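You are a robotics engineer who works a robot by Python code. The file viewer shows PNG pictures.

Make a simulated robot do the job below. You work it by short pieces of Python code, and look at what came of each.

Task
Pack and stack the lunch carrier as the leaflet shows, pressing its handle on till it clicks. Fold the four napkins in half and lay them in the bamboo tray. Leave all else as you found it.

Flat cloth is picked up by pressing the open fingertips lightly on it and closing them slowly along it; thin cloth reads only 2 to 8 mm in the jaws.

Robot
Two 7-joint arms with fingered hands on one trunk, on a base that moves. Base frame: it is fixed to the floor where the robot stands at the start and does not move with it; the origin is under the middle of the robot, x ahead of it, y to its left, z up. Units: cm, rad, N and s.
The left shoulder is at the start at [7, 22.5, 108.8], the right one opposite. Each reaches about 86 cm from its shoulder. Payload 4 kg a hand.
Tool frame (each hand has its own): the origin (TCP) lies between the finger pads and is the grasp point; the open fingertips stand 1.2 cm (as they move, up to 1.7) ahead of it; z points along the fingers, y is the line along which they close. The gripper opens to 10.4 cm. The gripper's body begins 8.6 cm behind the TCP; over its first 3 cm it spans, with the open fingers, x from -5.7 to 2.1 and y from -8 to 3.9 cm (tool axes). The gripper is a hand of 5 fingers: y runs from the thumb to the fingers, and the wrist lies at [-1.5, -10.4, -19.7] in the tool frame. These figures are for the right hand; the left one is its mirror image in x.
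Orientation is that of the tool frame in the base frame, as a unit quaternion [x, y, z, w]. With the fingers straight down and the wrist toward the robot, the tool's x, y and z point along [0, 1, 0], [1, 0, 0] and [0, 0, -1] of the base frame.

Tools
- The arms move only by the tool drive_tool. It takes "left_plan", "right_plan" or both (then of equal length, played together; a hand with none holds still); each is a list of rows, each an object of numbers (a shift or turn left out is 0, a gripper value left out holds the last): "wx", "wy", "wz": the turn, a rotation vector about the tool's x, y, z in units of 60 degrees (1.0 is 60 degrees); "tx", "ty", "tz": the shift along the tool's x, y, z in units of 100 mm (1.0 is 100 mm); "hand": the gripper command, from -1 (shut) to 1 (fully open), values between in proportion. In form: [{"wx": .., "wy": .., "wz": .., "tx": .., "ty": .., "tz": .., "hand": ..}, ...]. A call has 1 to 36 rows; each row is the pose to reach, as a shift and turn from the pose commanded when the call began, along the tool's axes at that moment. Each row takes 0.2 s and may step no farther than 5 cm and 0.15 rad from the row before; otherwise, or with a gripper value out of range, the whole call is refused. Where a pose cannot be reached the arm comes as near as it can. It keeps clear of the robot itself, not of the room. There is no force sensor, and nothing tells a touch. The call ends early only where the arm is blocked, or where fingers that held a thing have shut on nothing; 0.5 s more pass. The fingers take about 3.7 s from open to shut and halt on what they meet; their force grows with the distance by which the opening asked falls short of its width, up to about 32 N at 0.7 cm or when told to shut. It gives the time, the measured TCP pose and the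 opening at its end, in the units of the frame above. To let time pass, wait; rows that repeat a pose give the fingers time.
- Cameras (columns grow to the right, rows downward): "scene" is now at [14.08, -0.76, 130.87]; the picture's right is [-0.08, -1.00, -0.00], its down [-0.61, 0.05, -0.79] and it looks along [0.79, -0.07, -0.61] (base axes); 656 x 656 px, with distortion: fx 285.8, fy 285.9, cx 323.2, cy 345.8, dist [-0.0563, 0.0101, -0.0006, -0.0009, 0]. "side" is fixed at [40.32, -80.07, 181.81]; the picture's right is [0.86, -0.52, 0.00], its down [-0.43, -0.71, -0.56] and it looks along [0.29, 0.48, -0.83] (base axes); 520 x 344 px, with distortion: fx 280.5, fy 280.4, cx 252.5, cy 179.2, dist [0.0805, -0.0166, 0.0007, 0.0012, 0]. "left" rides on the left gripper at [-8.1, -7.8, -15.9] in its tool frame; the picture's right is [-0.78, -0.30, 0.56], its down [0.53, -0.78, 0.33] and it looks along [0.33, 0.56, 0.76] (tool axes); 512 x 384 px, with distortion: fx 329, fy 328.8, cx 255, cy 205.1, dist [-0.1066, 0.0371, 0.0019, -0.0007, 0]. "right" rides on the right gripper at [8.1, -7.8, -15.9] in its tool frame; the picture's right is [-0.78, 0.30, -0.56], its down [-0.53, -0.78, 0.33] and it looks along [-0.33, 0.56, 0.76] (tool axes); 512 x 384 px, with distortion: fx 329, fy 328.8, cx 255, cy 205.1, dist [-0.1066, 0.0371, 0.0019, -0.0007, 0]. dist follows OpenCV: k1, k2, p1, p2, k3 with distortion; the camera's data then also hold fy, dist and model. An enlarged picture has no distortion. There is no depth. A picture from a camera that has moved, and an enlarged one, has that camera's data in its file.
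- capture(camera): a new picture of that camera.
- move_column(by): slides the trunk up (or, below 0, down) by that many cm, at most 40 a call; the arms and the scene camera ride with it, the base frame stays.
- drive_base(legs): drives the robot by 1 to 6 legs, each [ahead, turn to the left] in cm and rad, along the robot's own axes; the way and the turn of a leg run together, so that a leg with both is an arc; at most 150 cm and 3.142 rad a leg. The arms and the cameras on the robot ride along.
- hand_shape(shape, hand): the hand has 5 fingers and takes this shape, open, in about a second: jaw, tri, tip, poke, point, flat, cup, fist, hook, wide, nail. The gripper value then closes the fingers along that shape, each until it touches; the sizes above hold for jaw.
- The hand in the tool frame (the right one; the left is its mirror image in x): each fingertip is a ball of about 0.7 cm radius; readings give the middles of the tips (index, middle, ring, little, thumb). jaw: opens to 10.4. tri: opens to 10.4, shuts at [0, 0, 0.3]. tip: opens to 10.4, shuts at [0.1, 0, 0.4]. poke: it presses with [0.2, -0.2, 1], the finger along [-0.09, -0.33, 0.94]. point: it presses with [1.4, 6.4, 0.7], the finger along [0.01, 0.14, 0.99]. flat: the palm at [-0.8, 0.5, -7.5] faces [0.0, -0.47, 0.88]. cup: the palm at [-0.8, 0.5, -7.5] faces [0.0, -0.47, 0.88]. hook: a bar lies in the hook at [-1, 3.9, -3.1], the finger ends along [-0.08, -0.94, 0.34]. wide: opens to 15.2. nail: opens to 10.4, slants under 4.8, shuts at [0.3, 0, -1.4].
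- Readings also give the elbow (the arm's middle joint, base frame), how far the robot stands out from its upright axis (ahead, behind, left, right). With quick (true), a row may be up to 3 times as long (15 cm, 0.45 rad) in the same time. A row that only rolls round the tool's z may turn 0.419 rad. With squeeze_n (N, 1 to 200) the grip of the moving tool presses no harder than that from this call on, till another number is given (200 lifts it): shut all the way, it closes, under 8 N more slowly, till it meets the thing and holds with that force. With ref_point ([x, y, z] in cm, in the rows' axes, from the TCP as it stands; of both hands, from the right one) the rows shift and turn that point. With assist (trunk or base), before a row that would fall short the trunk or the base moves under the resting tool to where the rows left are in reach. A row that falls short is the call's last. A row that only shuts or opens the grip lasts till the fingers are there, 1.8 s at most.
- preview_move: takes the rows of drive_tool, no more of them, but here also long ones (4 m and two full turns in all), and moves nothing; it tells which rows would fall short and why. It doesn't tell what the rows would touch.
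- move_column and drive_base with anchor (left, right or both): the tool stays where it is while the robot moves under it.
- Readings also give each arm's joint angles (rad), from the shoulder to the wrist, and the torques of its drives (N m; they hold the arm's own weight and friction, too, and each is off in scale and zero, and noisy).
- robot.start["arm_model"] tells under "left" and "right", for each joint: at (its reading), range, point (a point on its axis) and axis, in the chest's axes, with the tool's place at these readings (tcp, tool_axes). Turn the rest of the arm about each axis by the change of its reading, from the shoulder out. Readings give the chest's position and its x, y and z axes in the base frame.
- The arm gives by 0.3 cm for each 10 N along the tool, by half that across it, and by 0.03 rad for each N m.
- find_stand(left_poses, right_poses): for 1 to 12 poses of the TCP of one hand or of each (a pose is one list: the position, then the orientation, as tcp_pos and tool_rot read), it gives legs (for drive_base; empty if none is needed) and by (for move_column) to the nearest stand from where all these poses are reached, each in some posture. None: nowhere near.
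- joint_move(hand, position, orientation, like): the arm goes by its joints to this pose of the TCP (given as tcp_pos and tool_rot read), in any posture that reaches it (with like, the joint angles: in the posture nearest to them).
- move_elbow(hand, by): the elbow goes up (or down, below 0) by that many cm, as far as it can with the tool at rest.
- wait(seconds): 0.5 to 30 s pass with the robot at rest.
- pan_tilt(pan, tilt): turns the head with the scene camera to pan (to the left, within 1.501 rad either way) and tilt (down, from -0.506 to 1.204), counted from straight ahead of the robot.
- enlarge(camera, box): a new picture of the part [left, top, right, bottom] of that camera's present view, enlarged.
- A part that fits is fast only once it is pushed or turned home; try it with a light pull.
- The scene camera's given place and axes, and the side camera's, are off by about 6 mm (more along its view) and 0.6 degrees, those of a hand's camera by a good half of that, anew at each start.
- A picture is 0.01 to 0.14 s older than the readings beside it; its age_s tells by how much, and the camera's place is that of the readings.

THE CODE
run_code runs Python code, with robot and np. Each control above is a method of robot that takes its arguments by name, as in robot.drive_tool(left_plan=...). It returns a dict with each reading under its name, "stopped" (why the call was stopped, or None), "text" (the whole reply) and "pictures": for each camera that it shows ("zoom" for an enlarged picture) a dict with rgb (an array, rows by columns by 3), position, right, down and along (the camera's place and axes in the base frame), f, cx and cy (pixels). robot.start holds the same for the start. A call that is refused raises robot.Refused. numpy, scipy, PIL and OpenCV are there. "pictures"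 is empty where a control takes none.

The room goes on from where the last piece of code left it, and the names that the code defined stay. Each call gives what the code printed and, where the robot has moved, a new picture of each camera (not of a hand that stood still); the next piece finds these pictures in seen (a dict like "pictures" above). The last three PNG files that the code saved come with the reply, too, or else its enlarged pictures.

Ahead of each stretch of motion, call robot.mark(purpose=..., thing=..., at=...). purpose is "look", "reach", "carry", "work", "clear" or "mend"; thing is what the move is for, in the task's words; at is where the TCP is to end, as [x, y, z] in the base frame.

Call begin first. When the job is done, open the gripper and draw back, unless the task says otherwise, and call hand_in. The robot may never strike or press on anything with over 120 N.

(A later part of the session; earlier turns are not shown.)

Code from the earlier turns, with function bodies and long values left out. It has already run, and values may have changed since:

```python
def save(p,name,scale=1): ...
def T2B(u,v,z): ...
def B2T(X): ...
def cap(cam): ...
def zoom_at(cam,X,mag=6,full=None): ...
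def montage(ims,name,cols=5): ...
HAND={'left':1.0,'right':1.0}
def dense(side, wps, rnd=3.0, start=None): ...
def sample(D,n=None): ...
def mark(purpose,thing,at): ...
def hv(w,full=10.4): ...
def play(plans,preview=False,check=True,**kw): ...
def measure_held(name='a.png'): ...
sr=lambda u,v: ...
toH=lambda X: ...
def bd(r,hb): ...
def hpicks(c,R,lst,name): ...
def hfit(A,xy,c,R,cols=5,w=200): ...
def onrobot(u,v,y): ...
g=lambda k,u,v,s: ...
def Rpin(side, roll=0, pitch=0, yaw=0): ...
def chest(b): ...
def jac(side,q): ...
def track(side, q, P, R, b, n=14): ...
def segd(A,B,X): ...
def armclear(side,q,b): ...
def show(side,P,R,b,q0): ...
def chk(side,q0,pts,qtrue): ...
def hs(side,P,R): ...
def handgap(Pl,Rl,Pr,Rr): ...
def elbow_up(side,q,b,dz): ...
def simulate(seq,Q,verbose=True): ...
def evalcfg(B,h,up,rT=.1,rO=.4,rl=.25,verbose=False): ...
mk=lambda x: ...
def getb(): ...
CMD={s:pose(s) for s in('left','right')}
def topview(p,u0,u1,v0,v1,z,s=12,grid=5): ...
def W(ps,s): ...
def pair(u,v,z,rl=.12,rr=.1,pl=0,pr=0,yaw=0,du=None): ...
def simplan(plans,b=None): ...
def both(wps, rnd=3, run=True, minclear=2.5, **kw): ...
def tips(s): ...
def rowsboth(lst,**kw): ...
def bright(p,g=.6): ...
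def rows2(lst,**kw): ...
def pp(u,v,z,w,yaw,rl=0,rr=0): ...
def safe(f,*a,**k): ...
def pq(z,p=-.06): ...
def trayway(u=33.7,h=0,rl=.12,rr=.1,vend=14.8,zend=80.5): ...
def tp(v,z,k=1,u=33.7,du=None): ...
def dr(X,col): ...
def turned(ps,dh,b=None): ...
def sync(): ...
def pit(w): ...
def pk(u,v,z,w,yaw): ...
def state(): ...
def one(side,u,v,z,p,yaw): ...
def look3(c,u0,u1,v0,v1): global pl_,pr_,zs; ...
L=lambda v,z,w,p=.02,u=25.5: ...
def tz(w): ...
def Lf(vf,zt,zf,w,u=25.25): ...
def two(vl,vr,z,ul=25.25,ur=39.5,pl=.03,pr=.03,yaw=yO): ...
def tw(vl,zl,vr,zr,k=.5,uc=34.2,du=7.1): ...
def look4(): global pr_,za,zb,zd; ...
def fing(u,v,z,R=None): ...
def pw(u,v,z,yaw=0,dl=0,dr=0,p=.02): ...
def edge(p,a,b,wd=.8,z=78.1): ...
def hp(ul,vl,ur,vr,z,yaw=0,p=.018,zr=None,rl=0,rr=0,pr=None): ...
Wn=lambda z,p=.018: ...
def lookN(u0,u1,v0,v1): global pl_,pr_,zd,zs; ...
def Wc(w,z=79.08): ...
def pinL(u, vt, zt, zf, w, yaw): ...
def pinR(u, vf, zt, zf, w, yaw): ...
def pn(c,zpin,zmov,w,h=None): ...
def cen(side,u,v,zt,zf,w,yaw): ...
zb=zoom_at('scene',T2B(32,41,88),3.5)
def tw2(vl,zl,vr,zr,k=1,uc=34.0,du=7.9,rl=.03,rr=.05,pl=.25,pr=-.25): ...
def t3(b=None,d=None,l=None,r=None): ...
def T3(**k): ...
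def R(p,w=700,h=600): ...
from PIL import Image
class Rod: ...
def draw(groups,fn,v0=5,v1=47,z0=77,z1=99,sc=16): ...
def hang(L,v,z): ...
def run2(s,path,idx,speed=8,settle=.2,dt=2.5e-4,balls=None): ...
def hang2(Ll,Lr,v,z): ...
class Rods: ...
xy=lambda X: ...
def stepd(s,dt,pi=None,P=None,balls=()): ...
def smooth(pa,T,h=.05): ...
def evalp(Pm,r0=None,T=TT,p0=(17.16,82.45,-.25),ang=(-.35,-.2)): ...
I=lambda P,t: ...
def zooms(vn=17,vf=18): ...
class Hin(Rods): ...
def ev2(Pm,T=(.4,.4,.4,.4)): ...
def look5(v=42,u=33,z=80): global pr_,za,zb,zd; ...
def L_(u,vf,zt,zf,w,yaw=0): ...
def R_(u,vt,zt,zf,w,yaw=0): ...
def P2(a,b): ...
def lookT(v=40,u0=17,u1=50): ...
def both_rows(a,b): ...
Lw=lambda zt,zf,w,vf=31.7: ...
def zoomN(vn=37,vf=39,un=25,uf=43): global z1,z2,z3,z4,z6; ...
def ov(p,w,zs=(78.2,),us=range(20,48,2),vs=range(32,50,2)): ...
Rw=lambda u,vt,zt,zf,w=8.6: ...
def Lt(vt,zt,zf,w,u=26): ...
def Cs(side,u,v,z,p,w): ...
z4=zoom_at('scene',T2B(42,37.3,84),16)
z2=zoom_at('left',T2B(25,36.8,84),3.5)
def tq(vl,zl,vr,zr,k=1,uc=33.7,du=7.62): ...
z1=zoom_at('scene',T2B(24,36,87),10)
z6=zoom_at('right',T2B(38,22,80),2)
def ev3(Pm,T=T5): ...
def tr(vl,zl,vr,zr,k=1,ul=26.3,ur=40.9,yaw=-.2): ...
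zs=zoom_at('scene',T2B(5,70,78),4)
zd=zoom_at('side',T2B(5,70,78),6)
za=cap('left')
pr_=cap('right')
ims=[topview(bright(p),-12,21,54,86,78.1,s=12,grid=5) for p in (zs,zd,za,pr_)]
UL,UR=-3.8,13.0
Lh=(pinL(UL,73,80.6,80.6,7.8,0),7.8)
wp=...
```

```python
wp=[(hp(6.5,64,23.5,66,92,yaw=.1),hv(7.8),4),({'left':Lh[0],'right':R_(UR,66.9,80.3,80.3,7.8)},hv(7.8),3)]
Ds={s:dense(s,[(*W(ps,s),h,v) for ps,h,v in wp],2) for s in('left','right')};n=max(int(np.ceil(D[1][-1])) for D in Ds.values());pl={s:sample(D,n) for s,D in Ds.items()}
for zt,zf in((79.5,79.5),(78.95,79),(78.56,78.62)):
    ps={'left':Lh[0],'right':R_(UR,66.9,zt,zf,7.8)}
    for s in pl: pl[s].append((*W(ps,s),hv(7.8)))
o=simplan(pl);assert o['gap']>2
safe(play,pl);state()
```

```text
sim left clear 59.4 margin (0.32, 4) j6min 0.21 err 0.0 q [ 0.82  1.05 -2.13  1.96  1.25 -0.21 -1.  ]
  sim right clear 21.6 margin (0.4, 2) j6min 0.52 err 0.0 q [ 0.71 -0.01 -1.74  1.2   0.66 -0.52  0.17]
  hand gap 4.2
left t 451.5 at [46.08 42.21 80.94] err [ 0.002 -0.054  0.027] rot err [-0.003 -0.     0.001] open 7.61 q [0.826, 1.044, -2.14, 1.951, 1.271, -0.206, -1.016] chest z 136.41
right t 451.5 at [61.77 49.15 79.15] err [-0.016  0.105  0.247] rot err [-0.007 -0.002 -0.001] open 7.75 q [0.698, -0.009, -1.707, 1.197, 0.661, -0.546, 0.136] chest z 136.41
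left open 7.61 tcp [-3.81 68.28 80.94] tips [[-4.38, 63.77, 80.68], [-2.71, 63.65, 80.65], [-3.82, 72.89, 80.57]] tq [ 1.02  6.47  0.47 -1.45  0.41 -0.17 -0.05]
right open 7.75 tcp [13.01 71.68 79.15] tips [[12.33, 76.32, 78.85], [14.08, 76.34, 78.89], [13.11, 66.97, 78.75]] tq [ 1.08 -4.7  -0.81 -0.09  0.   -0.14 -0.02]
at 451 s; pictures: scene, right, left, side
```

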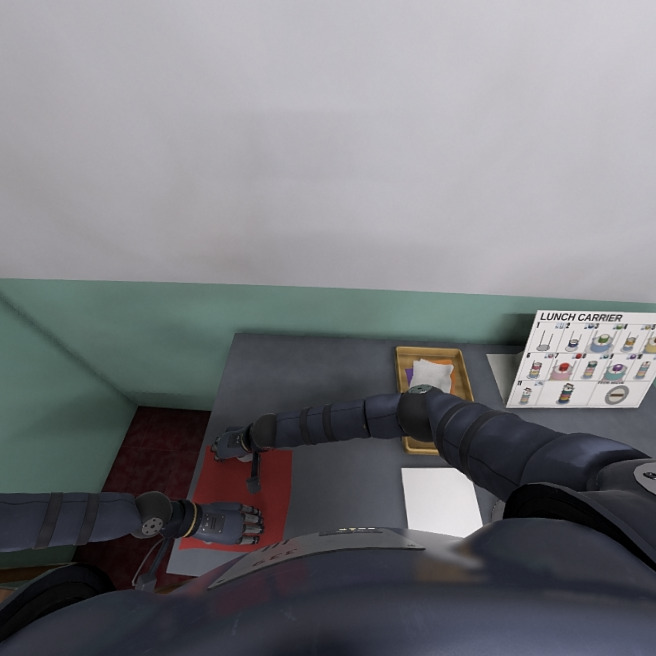

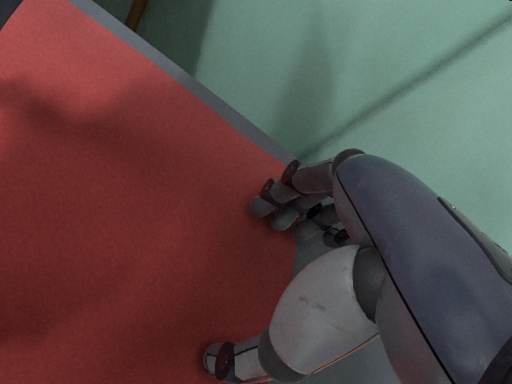

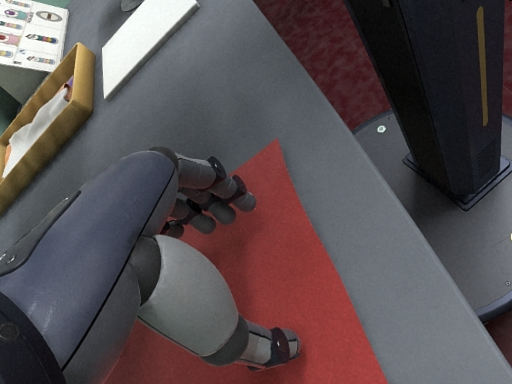

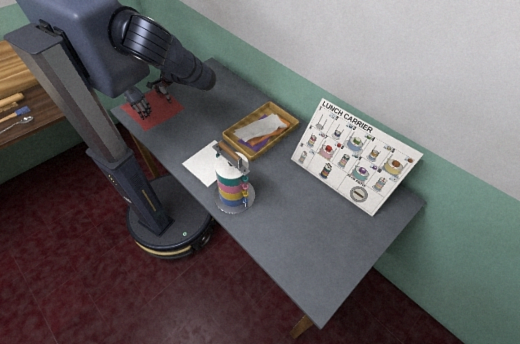

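```python
vf=66.9+7.8+1.49
lst=[both_rows(Lh,(pinR(UR,vf,78.5,78.63,w,0),w)) for w in (7.8,7.4,7,6.6,6.2,5.8,5.4,5.0)]
mark('work','red napkin, raise a ridge on its middle line',T2B(13,73,79))
safe(rows2,lst);state()
def lookR(v=70):
    global za,zb,pr_,zd,z4,z1,z2,z6
    za=cap('left');zb=zoom_at('scene',T2B(5,v,79),4);pr_=cap('right');zd=zoom_at('side',T2B(5,v,79),8)
    montage([topview(bright(p),-11,21,55,85,78.1,s=13,grid=5)[0] for p in (za,pr_,zb,zd)],'t.png',4)
    z2=zoom_at('left',T2B(-3,v,79),1.6);z6=zoom_at('right',T2B(8,v,79),1.6)
    Image.fromarray(np.hstack([R(zb),R(zd,1056)[:700]])).save('a.png') if False else save(bright(zb),'b.png',1.6)
    Image.fromarray(np.hstack([R(z2),R(z6)])).save('b2.png')
lookR()
```

```text
left t 453.6 at [46.08 42.15 80.94] err [ 0.002 -0.114  0.027] rot err [-0.003 -0.     0.001] open 7.61 q [0.826, 1.045, -2.138, 1.953, 1.269, -0.208, -1.014] chest z 136.34
right t 453.6 at [61.53 50.19 79.25] err [ 0.045 -0.223  0.344] rot err [-0.019 -0.005  0.001] open 4.97 q [0.674, -0.04, -1.66, 1.159, 0.674, -0.562, 0.077] chest z 136.34
left open 7.61 tcp [-3.82 68.22 80.94] tips [[-4.4, 63.71, 80.68], [-2.73, 63.59, 80.65], [-3.83, 72.83, 80.57]] tq [ 1.99  6.28  0.86 -1.6   0.49 -0.14  0.04]
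right open 4.97 tcp [13.   72.74 79.25] tips [[12.37, 75.19, 79.03], [14.02, 75.69, 78.97], [13.05, 69.06, 78.95]] tq [-0.12 -7.53 -0.21  0.44 -0.17  0.97  0.06]
at 454 s; pictures: scene, right, side, t.png, b.png, b2.png
```

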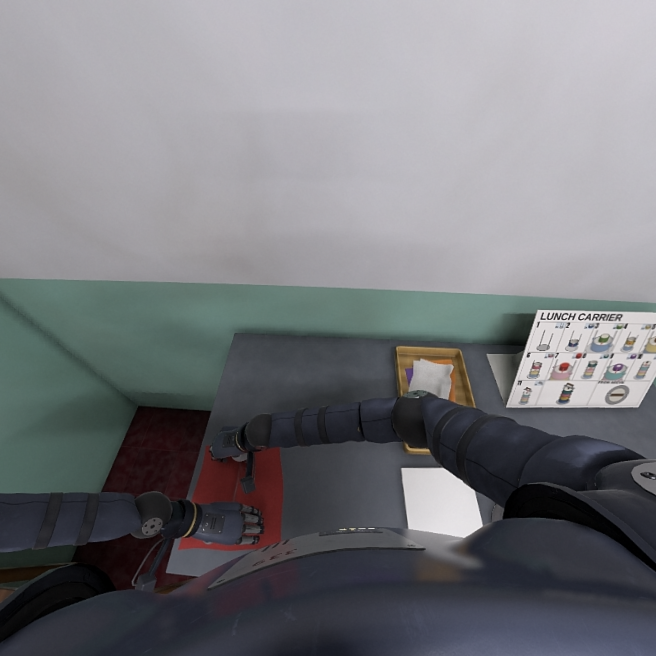

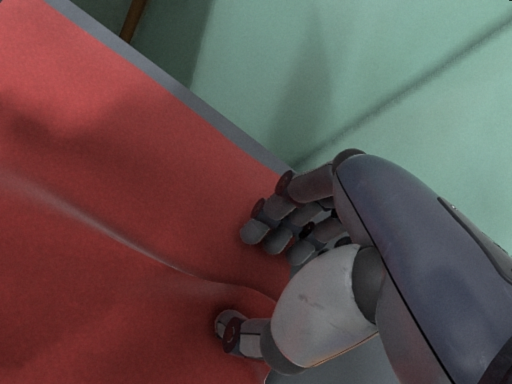

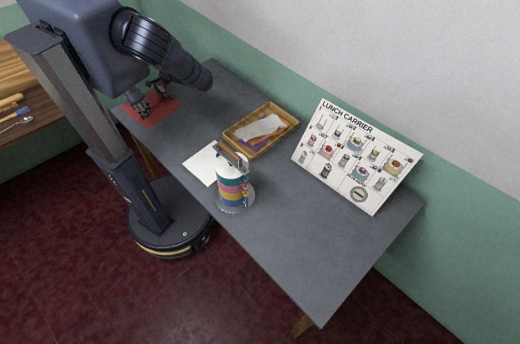

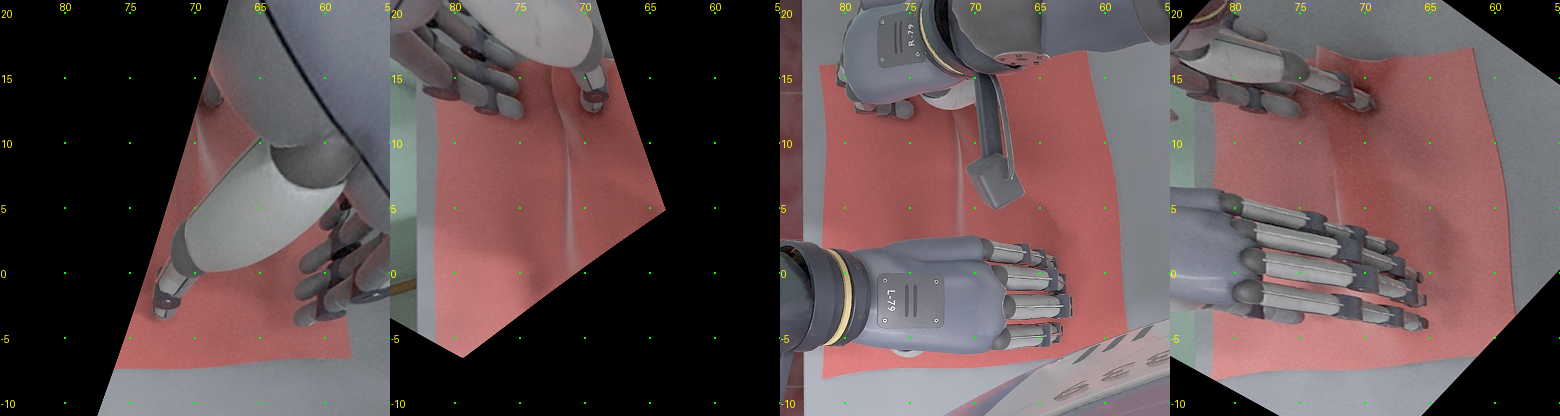

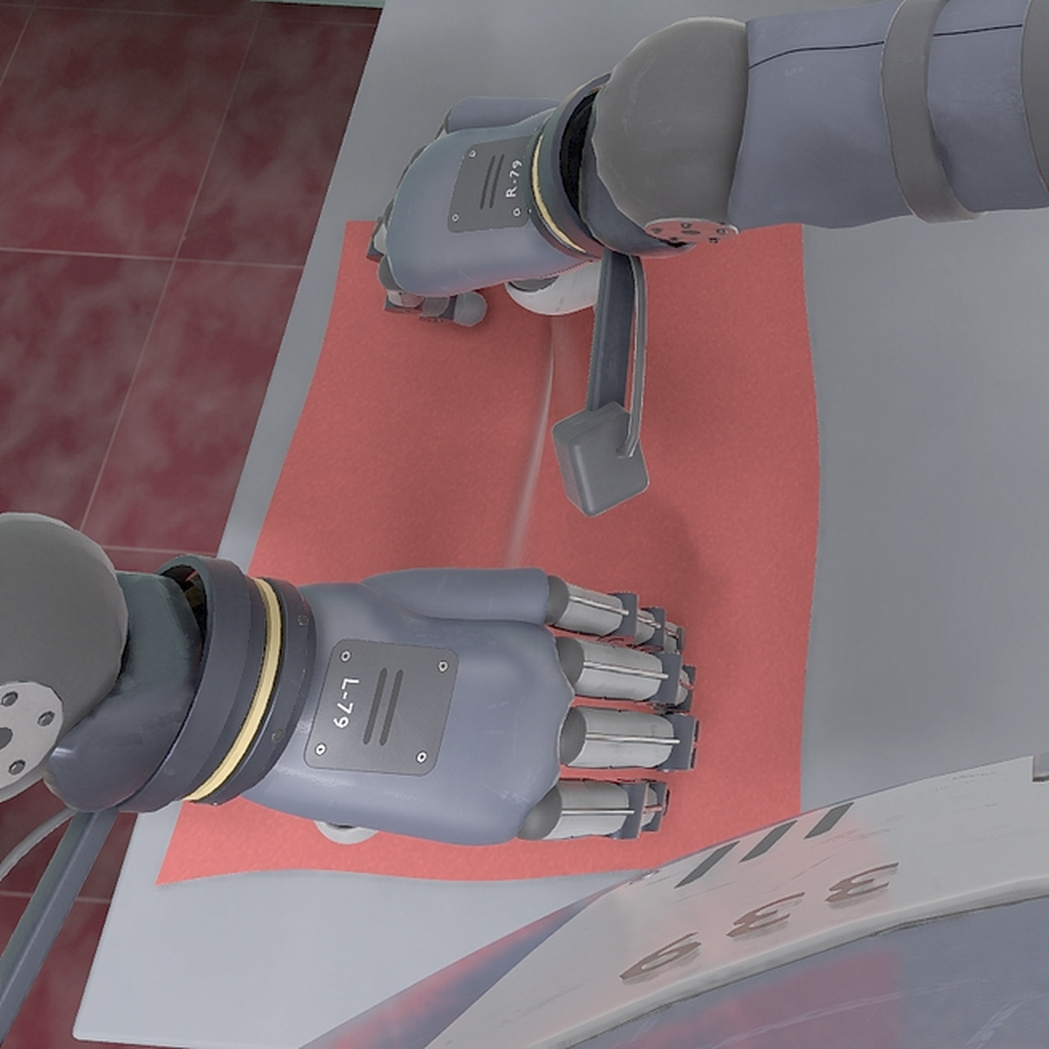

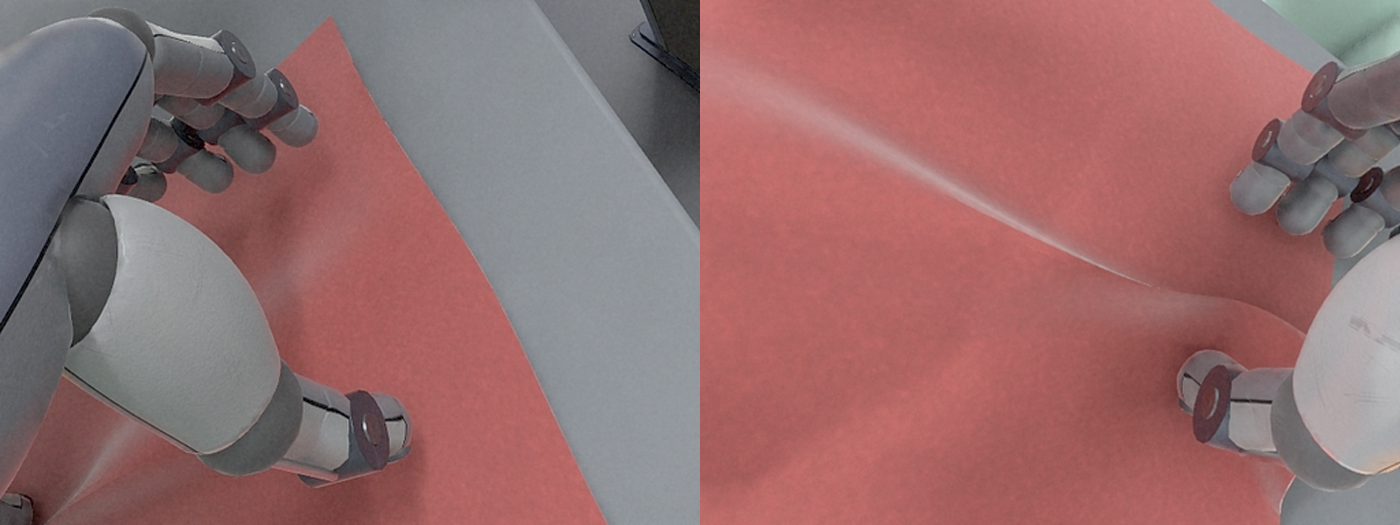

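```python
Rk=(pinR(UR,vf,78.62,78.68,5.0,0),5.0)
vfl=72.7-7.8-1.49
lst=[both_rows((L_(UL,vfl,zt,zf,7.8),7.8),Rk) for zt,zf in((79.9,79.9),(79.1,79.15),(78.6,78.65))]
mark('reach','red napkin',T2B(UL,68,79))
n0=len(lst)
lst+=[both_rows((L_(UL,vfl,78.52,78.64,w),w),Rk) for w in(7.8,7.4,7,6.6,6.2,5.8,5.4,5,4.7)]
safe(rows2,lst[:n0]);state()
mark('work','red napkin, raise a ridge on its middle line',T2B(UL,66.5,79))
safe(rows2,lst[n0:]);state();lookR()
```

```text
STOPPED: stopped in row 1 (right hand): the held thing left the tool; the commanded pose is now the measured one
t: 455.2
left_tcp_pos: [46.06, 41.96, 80.41]
left_tool_rot: [0.994, 0.11, 0.0, 0.012]
left_opening: 7.61
left_shape: jaw
left_fingertips: [[-0.58, 4.5, 0.37], [1.09, 4.62, 0.4], [2.68, 4.68, 0.07], [4.32, 4.76, -1.53], [0.0, -4.62, 0.26]]
left_joint angles: [0.806, 1.033, -2.128, 1.939, 1.25, -0.204, -0.997]
left_joint torques: [7.92, 9.38, 2.32, 4.86, -0.07, 0.7, 0.21]
left_elbow: [35.2, 71.3, 122.9]
right_tcp_pos: [61.37, 50.57, 79.36]
right_tool_rot: [-0.11, 0.994, 0.016, -0.002]
right_openin
left t 455.2 at [46.06 41.96 80.41] err [-0.083 -0.011  1.472] rot err [0.002 0.003 0.003] open 7.61 q [0.806, 1.033, -2.128, 1.939, 1.25, -0.204, -0.997] chest z 136.33
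right t 455.2 at [61.37 50.57 79.36] err [-0.115  0.157  0.369] rot err [0.001 0.001 0.003] open 4.97 q [0.672, -0.044, -1.658, 1.159, 0.672, -0.555, 0.075] chest z 136.33
ERR call ended short
left open 7.61 tcp [-3.88 68.04 80.41] tips [[-4.45, 63.53, 80.15], [-2.78, 63.41, 80.12], [-3.9, 72.65, 80.04]] tq [ 1.51  7.03  0.36 -1.56  0.39 -0.13 -0.02]
right open 4.97 tcp [12.92 73.15 79.36] tips [[12.25, 76.41, 79.1], [13.97, 76.32, 79.01], [12.87, 69.81, 78.84]] tq [ 0.98 -6.36  0.3   1.14  0.04  0.33 -0.02]
left t 457.5 at [46.48 41.39 79.19] err [0.004 0.932 0.267] rot err [ 0.027  0.003 -0.   ] open 4.46 q [0.698, 1.011, -2.005, 1.899, 1.213, -0.251, -0.993] chest z 136.4
right t 457.5 at [61.33 50.49 79.28] err [-0.155  0.077  0.289] rot err [-0.001  0.001  0.001] open 4.97 q [0.653, -0.042, -1.63, 1.152, 0.674, -0.564, 0.042] chest z 136.4
left open 4.46 tcp [-3.6  67.39 79.19] tips [[-4.16, 65.0, 78.85], [-2.5, 64.57, 78.92], [-3.56, 70.94, 78.9]] tq [-0.07  0.79 -0.42 -1.72  0.54  0.85 -0.18]
right open 4.97 tcp [12.87 73.08 79.28] tips [[12.2, 76.34, 79.01], [13.92, 76.24, 78.92], [12.87, 69.73, 78.93]] tq [ 0.45 -4.59 -0.83 -0.98 -0.2  -0.15 -0.14]
at 457 s; pictures: scene, left, side, t.png, b.png, b2.png
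```

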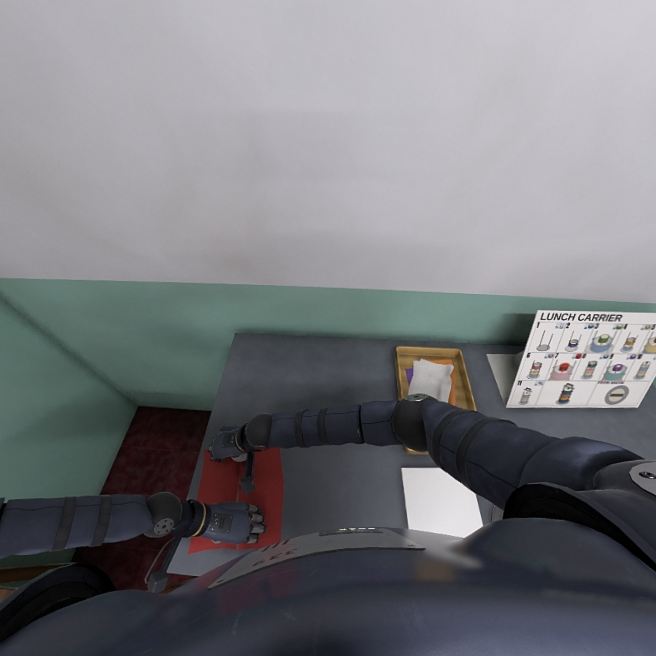

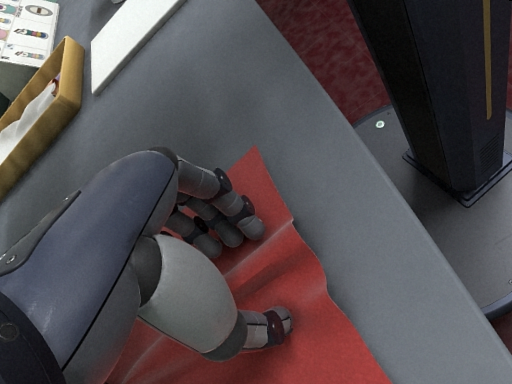

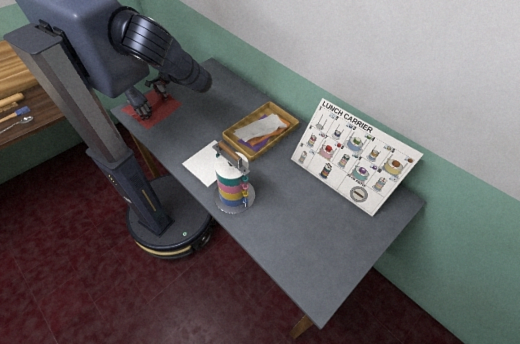

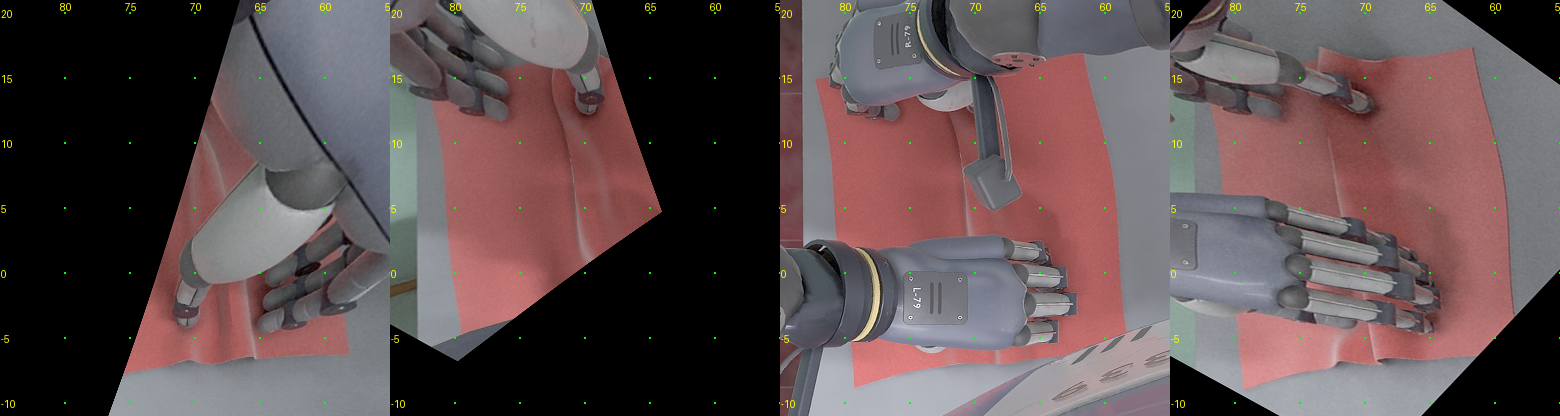

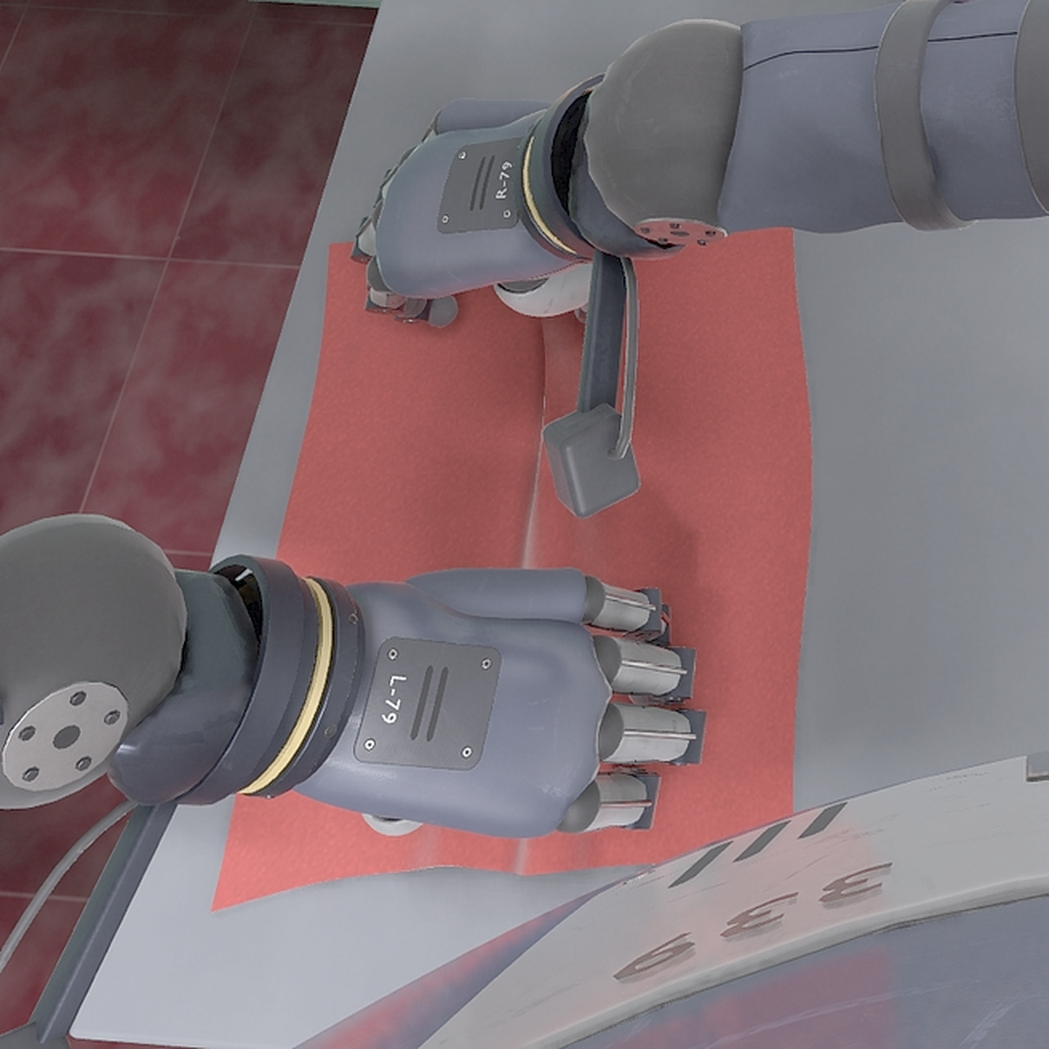

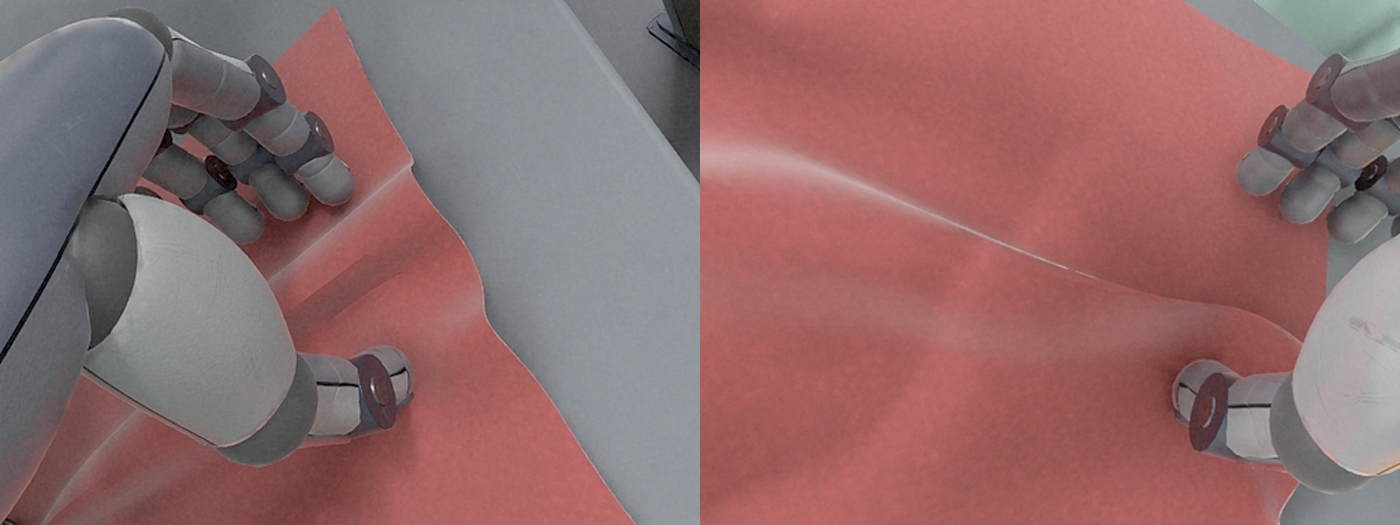

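```python
z1=zoom_at('scene',T2B(-5,69,79),10);z5=zoom_at('side',T2B(-4,69,79),14);z2=zoom_at('left',T2B(-4,68,79),2)
Image.fromarray(R(z1,900)).save('a.png');Image.fromarray(R(z5,1100)).save('b2.png');ov(z2,1100,us=range(-8,6,2),vs=range(60,78,2)).save('c.png')
```

```text
at 457 s; pictures: a.png, b2.png, c.png
```

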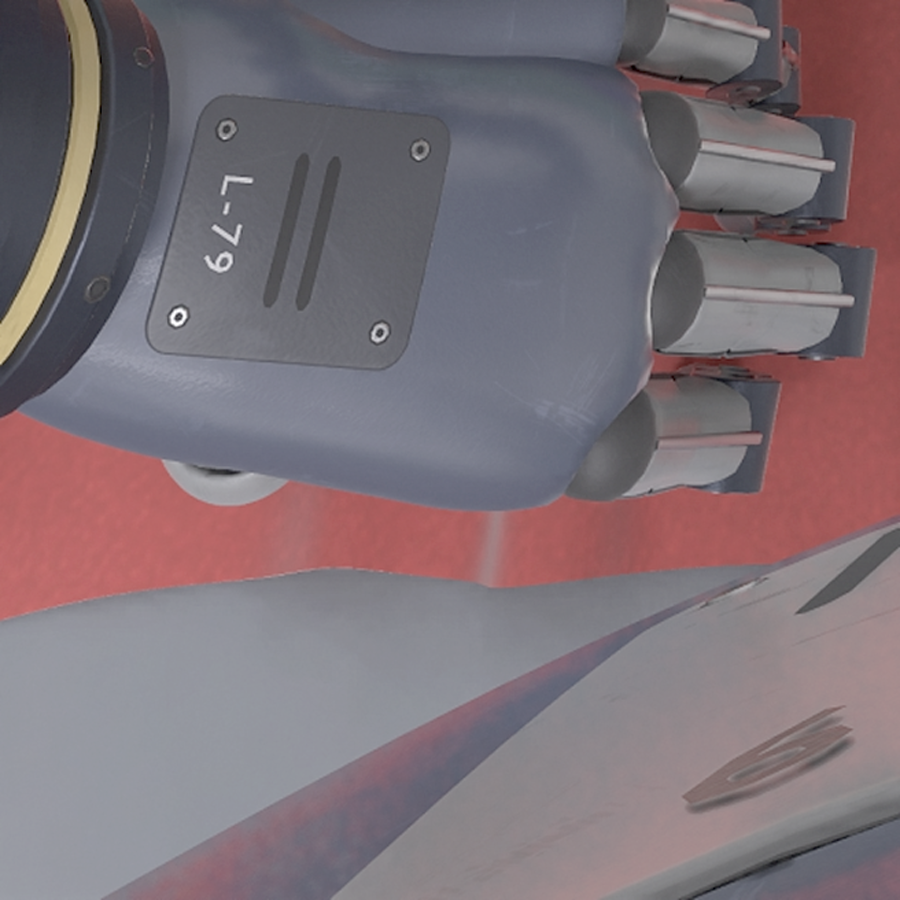

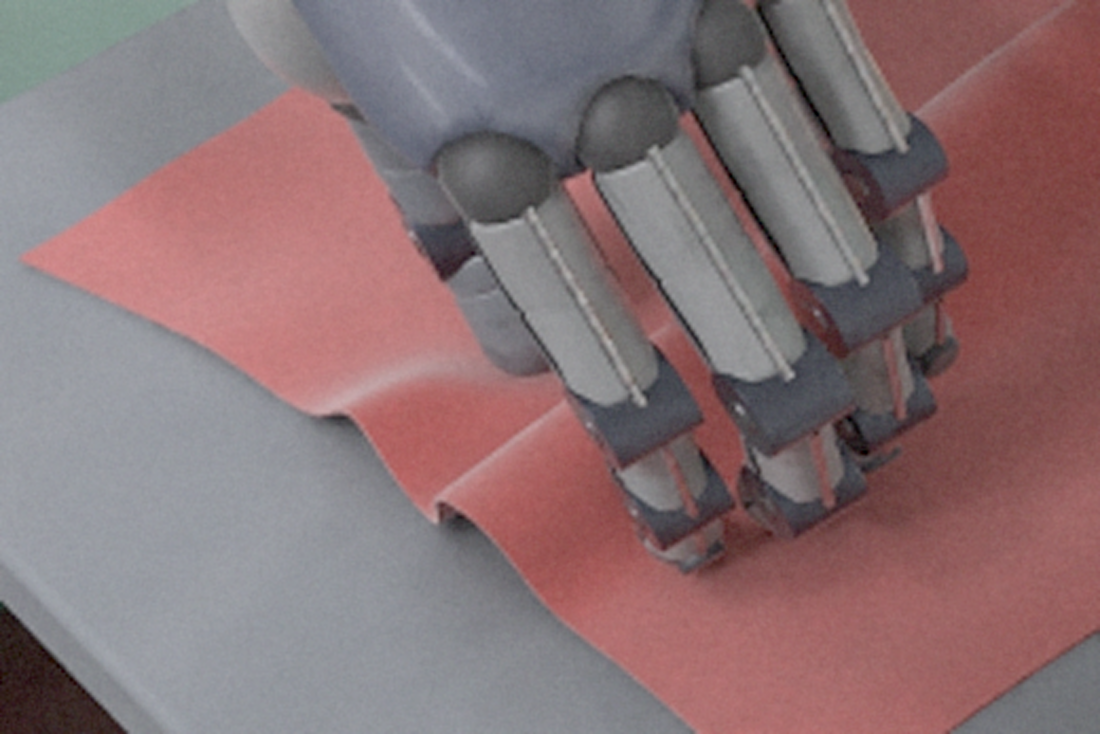

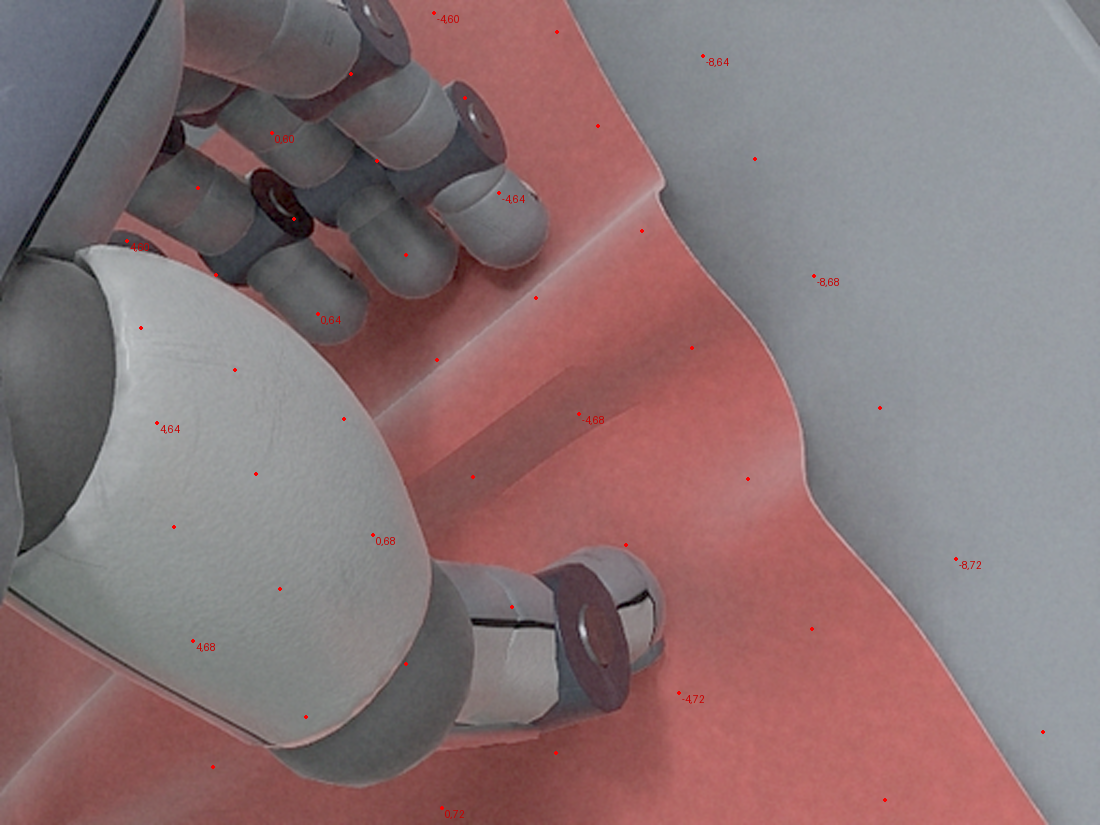

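```python
lst=[both_rows((L_(UL,vfl,78.52,78.62,w),w),Rk) for w in(5.2,5.8,6.4,7,7.6,8.2,8.6)]+[both_rows((L_(UL,vfl,79.2,79.4,8.6),8.6),Rk),both_rows((L_(UL,vfl+.2,79.6,80,8.6),8.6),Rk)]
mark('mend','red napkin, spread the double ridge',T2B(UL,68.6,80))
safe(rows2,lst);state();lookR()
z5=zoom_at('side',T2B(-2,69,79),10);Image.fromarray(R(z5,1000)).save('c.png')
```

```text
left t 459.8 at [45.92 42.56 80.12] err [-0.093  0.003  0.016] rot err [ 0.001 -0.001 -0.001] open 8.91 q [0.75, 1.059, -2.059, 1.899, 1.635, -0.218, -1.415] chest z 136.35
right t 459.8 at [61.35 50.5  79.31] err [-0.135  0.087  0.319] rot err [-0.001  0.003  0.001] open 5.0 q [0.653, -0.04, -1.628, 1.155, 0.672, -0.564, 0.044] chest z 136.35
left open 8.91 tcp [-3.89 68.65 80.12] tips [[-4.53, 63.67, 79.98], [-2.79, 63.86, 79.91], [-3.88, 73.81, 79.49]] tq [ 1.07  7.15  0.86 -1.3   0.63 -0.49 -0.02]
right open 5.0 tcp [12.89 73.08 79.31] tips [[12.22, 76.34, 79.04], [13.94, 76.25, 78.95], [12.89, 69.73, 78.96]] tq [ 0.97 -4.41 -1.   -0.85 -0.19 -0.51 -0.1 ]
at 460 s; pictures: scene, left, side, b.png, b2.png, c.png
```

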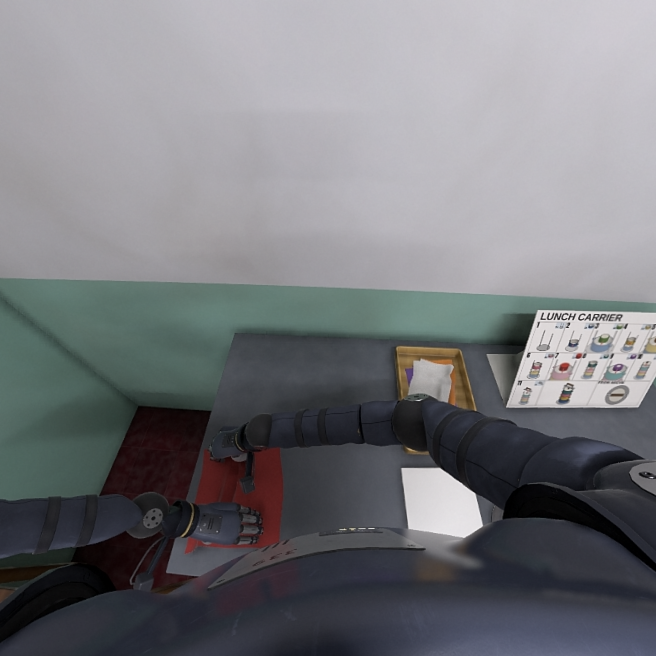

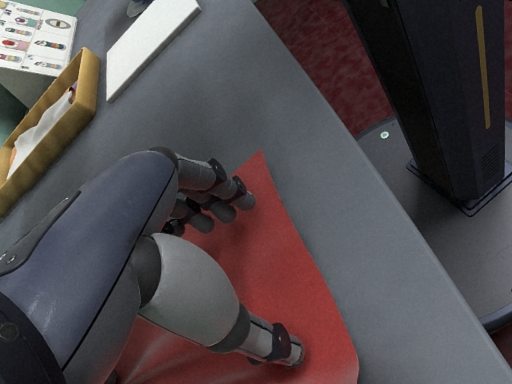

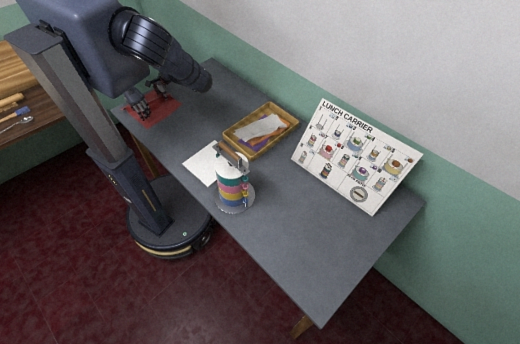

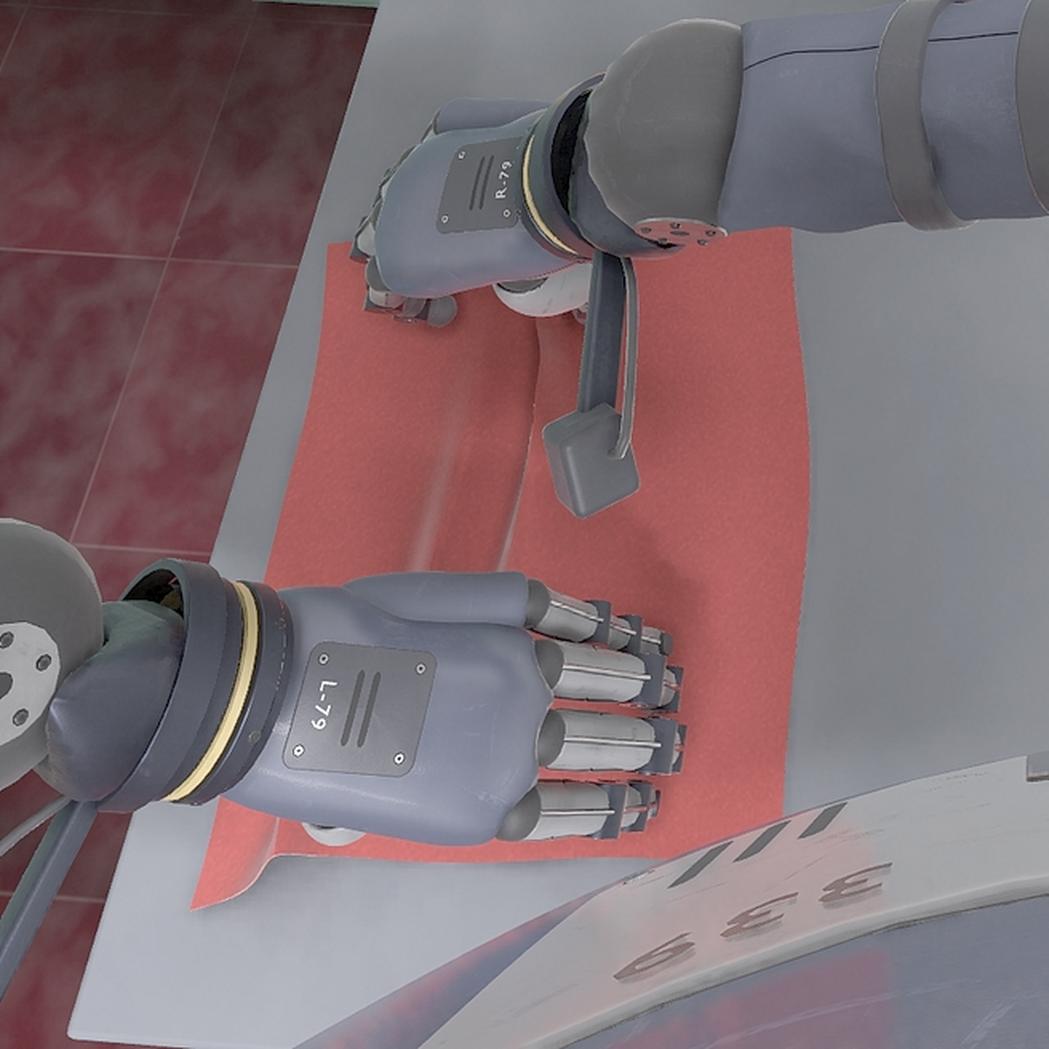

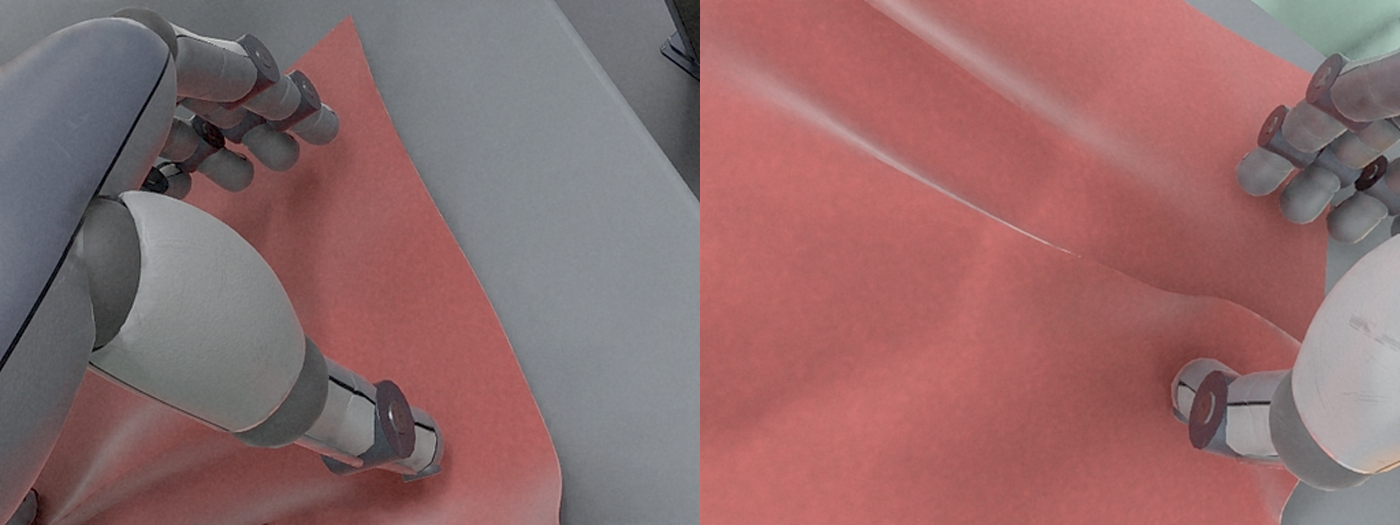

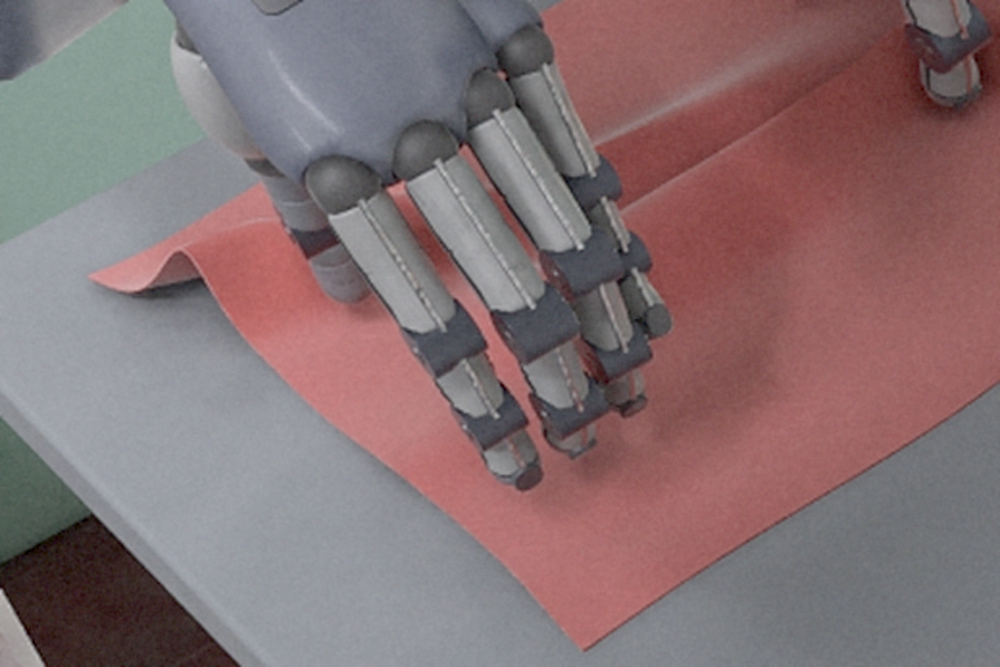

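```python
print(state())
```

```text
left open 8.91 tcp [-3.89 68.65 80.12] tips [[-4.53, 63.67, 79.98], [-2.79, 63.86, 79.91], [-3.88, 73.81, 79.49]] tq [ 1.07  7.15  0.86 -1.3   0.63 -0.49 -0.02]
right open 5.0 tcp [12.89 73.08 79.31] tips [[12.22, 76.34, 79.04], [13.94, 76.25, 78.95], [12.89, 69.73, 78.96]] tq [ 0.97 -4.41 -1.   -0.85 -0.19 -0.51 -0.1 ]
None
at 460 s; pictures: none, as the robot has not moved
```

```python
lookR()
print(CMD['left'][0],B2T(CMD['left'][0]),HAND)
```

```text
[46.013 42.557 80.104] [-3.8   68.63  80.104] {'left': 0.6538461538461537, 'right': -0.03846153846153855}
at 460 s; pictures: t.png, b.png, b2.png
```

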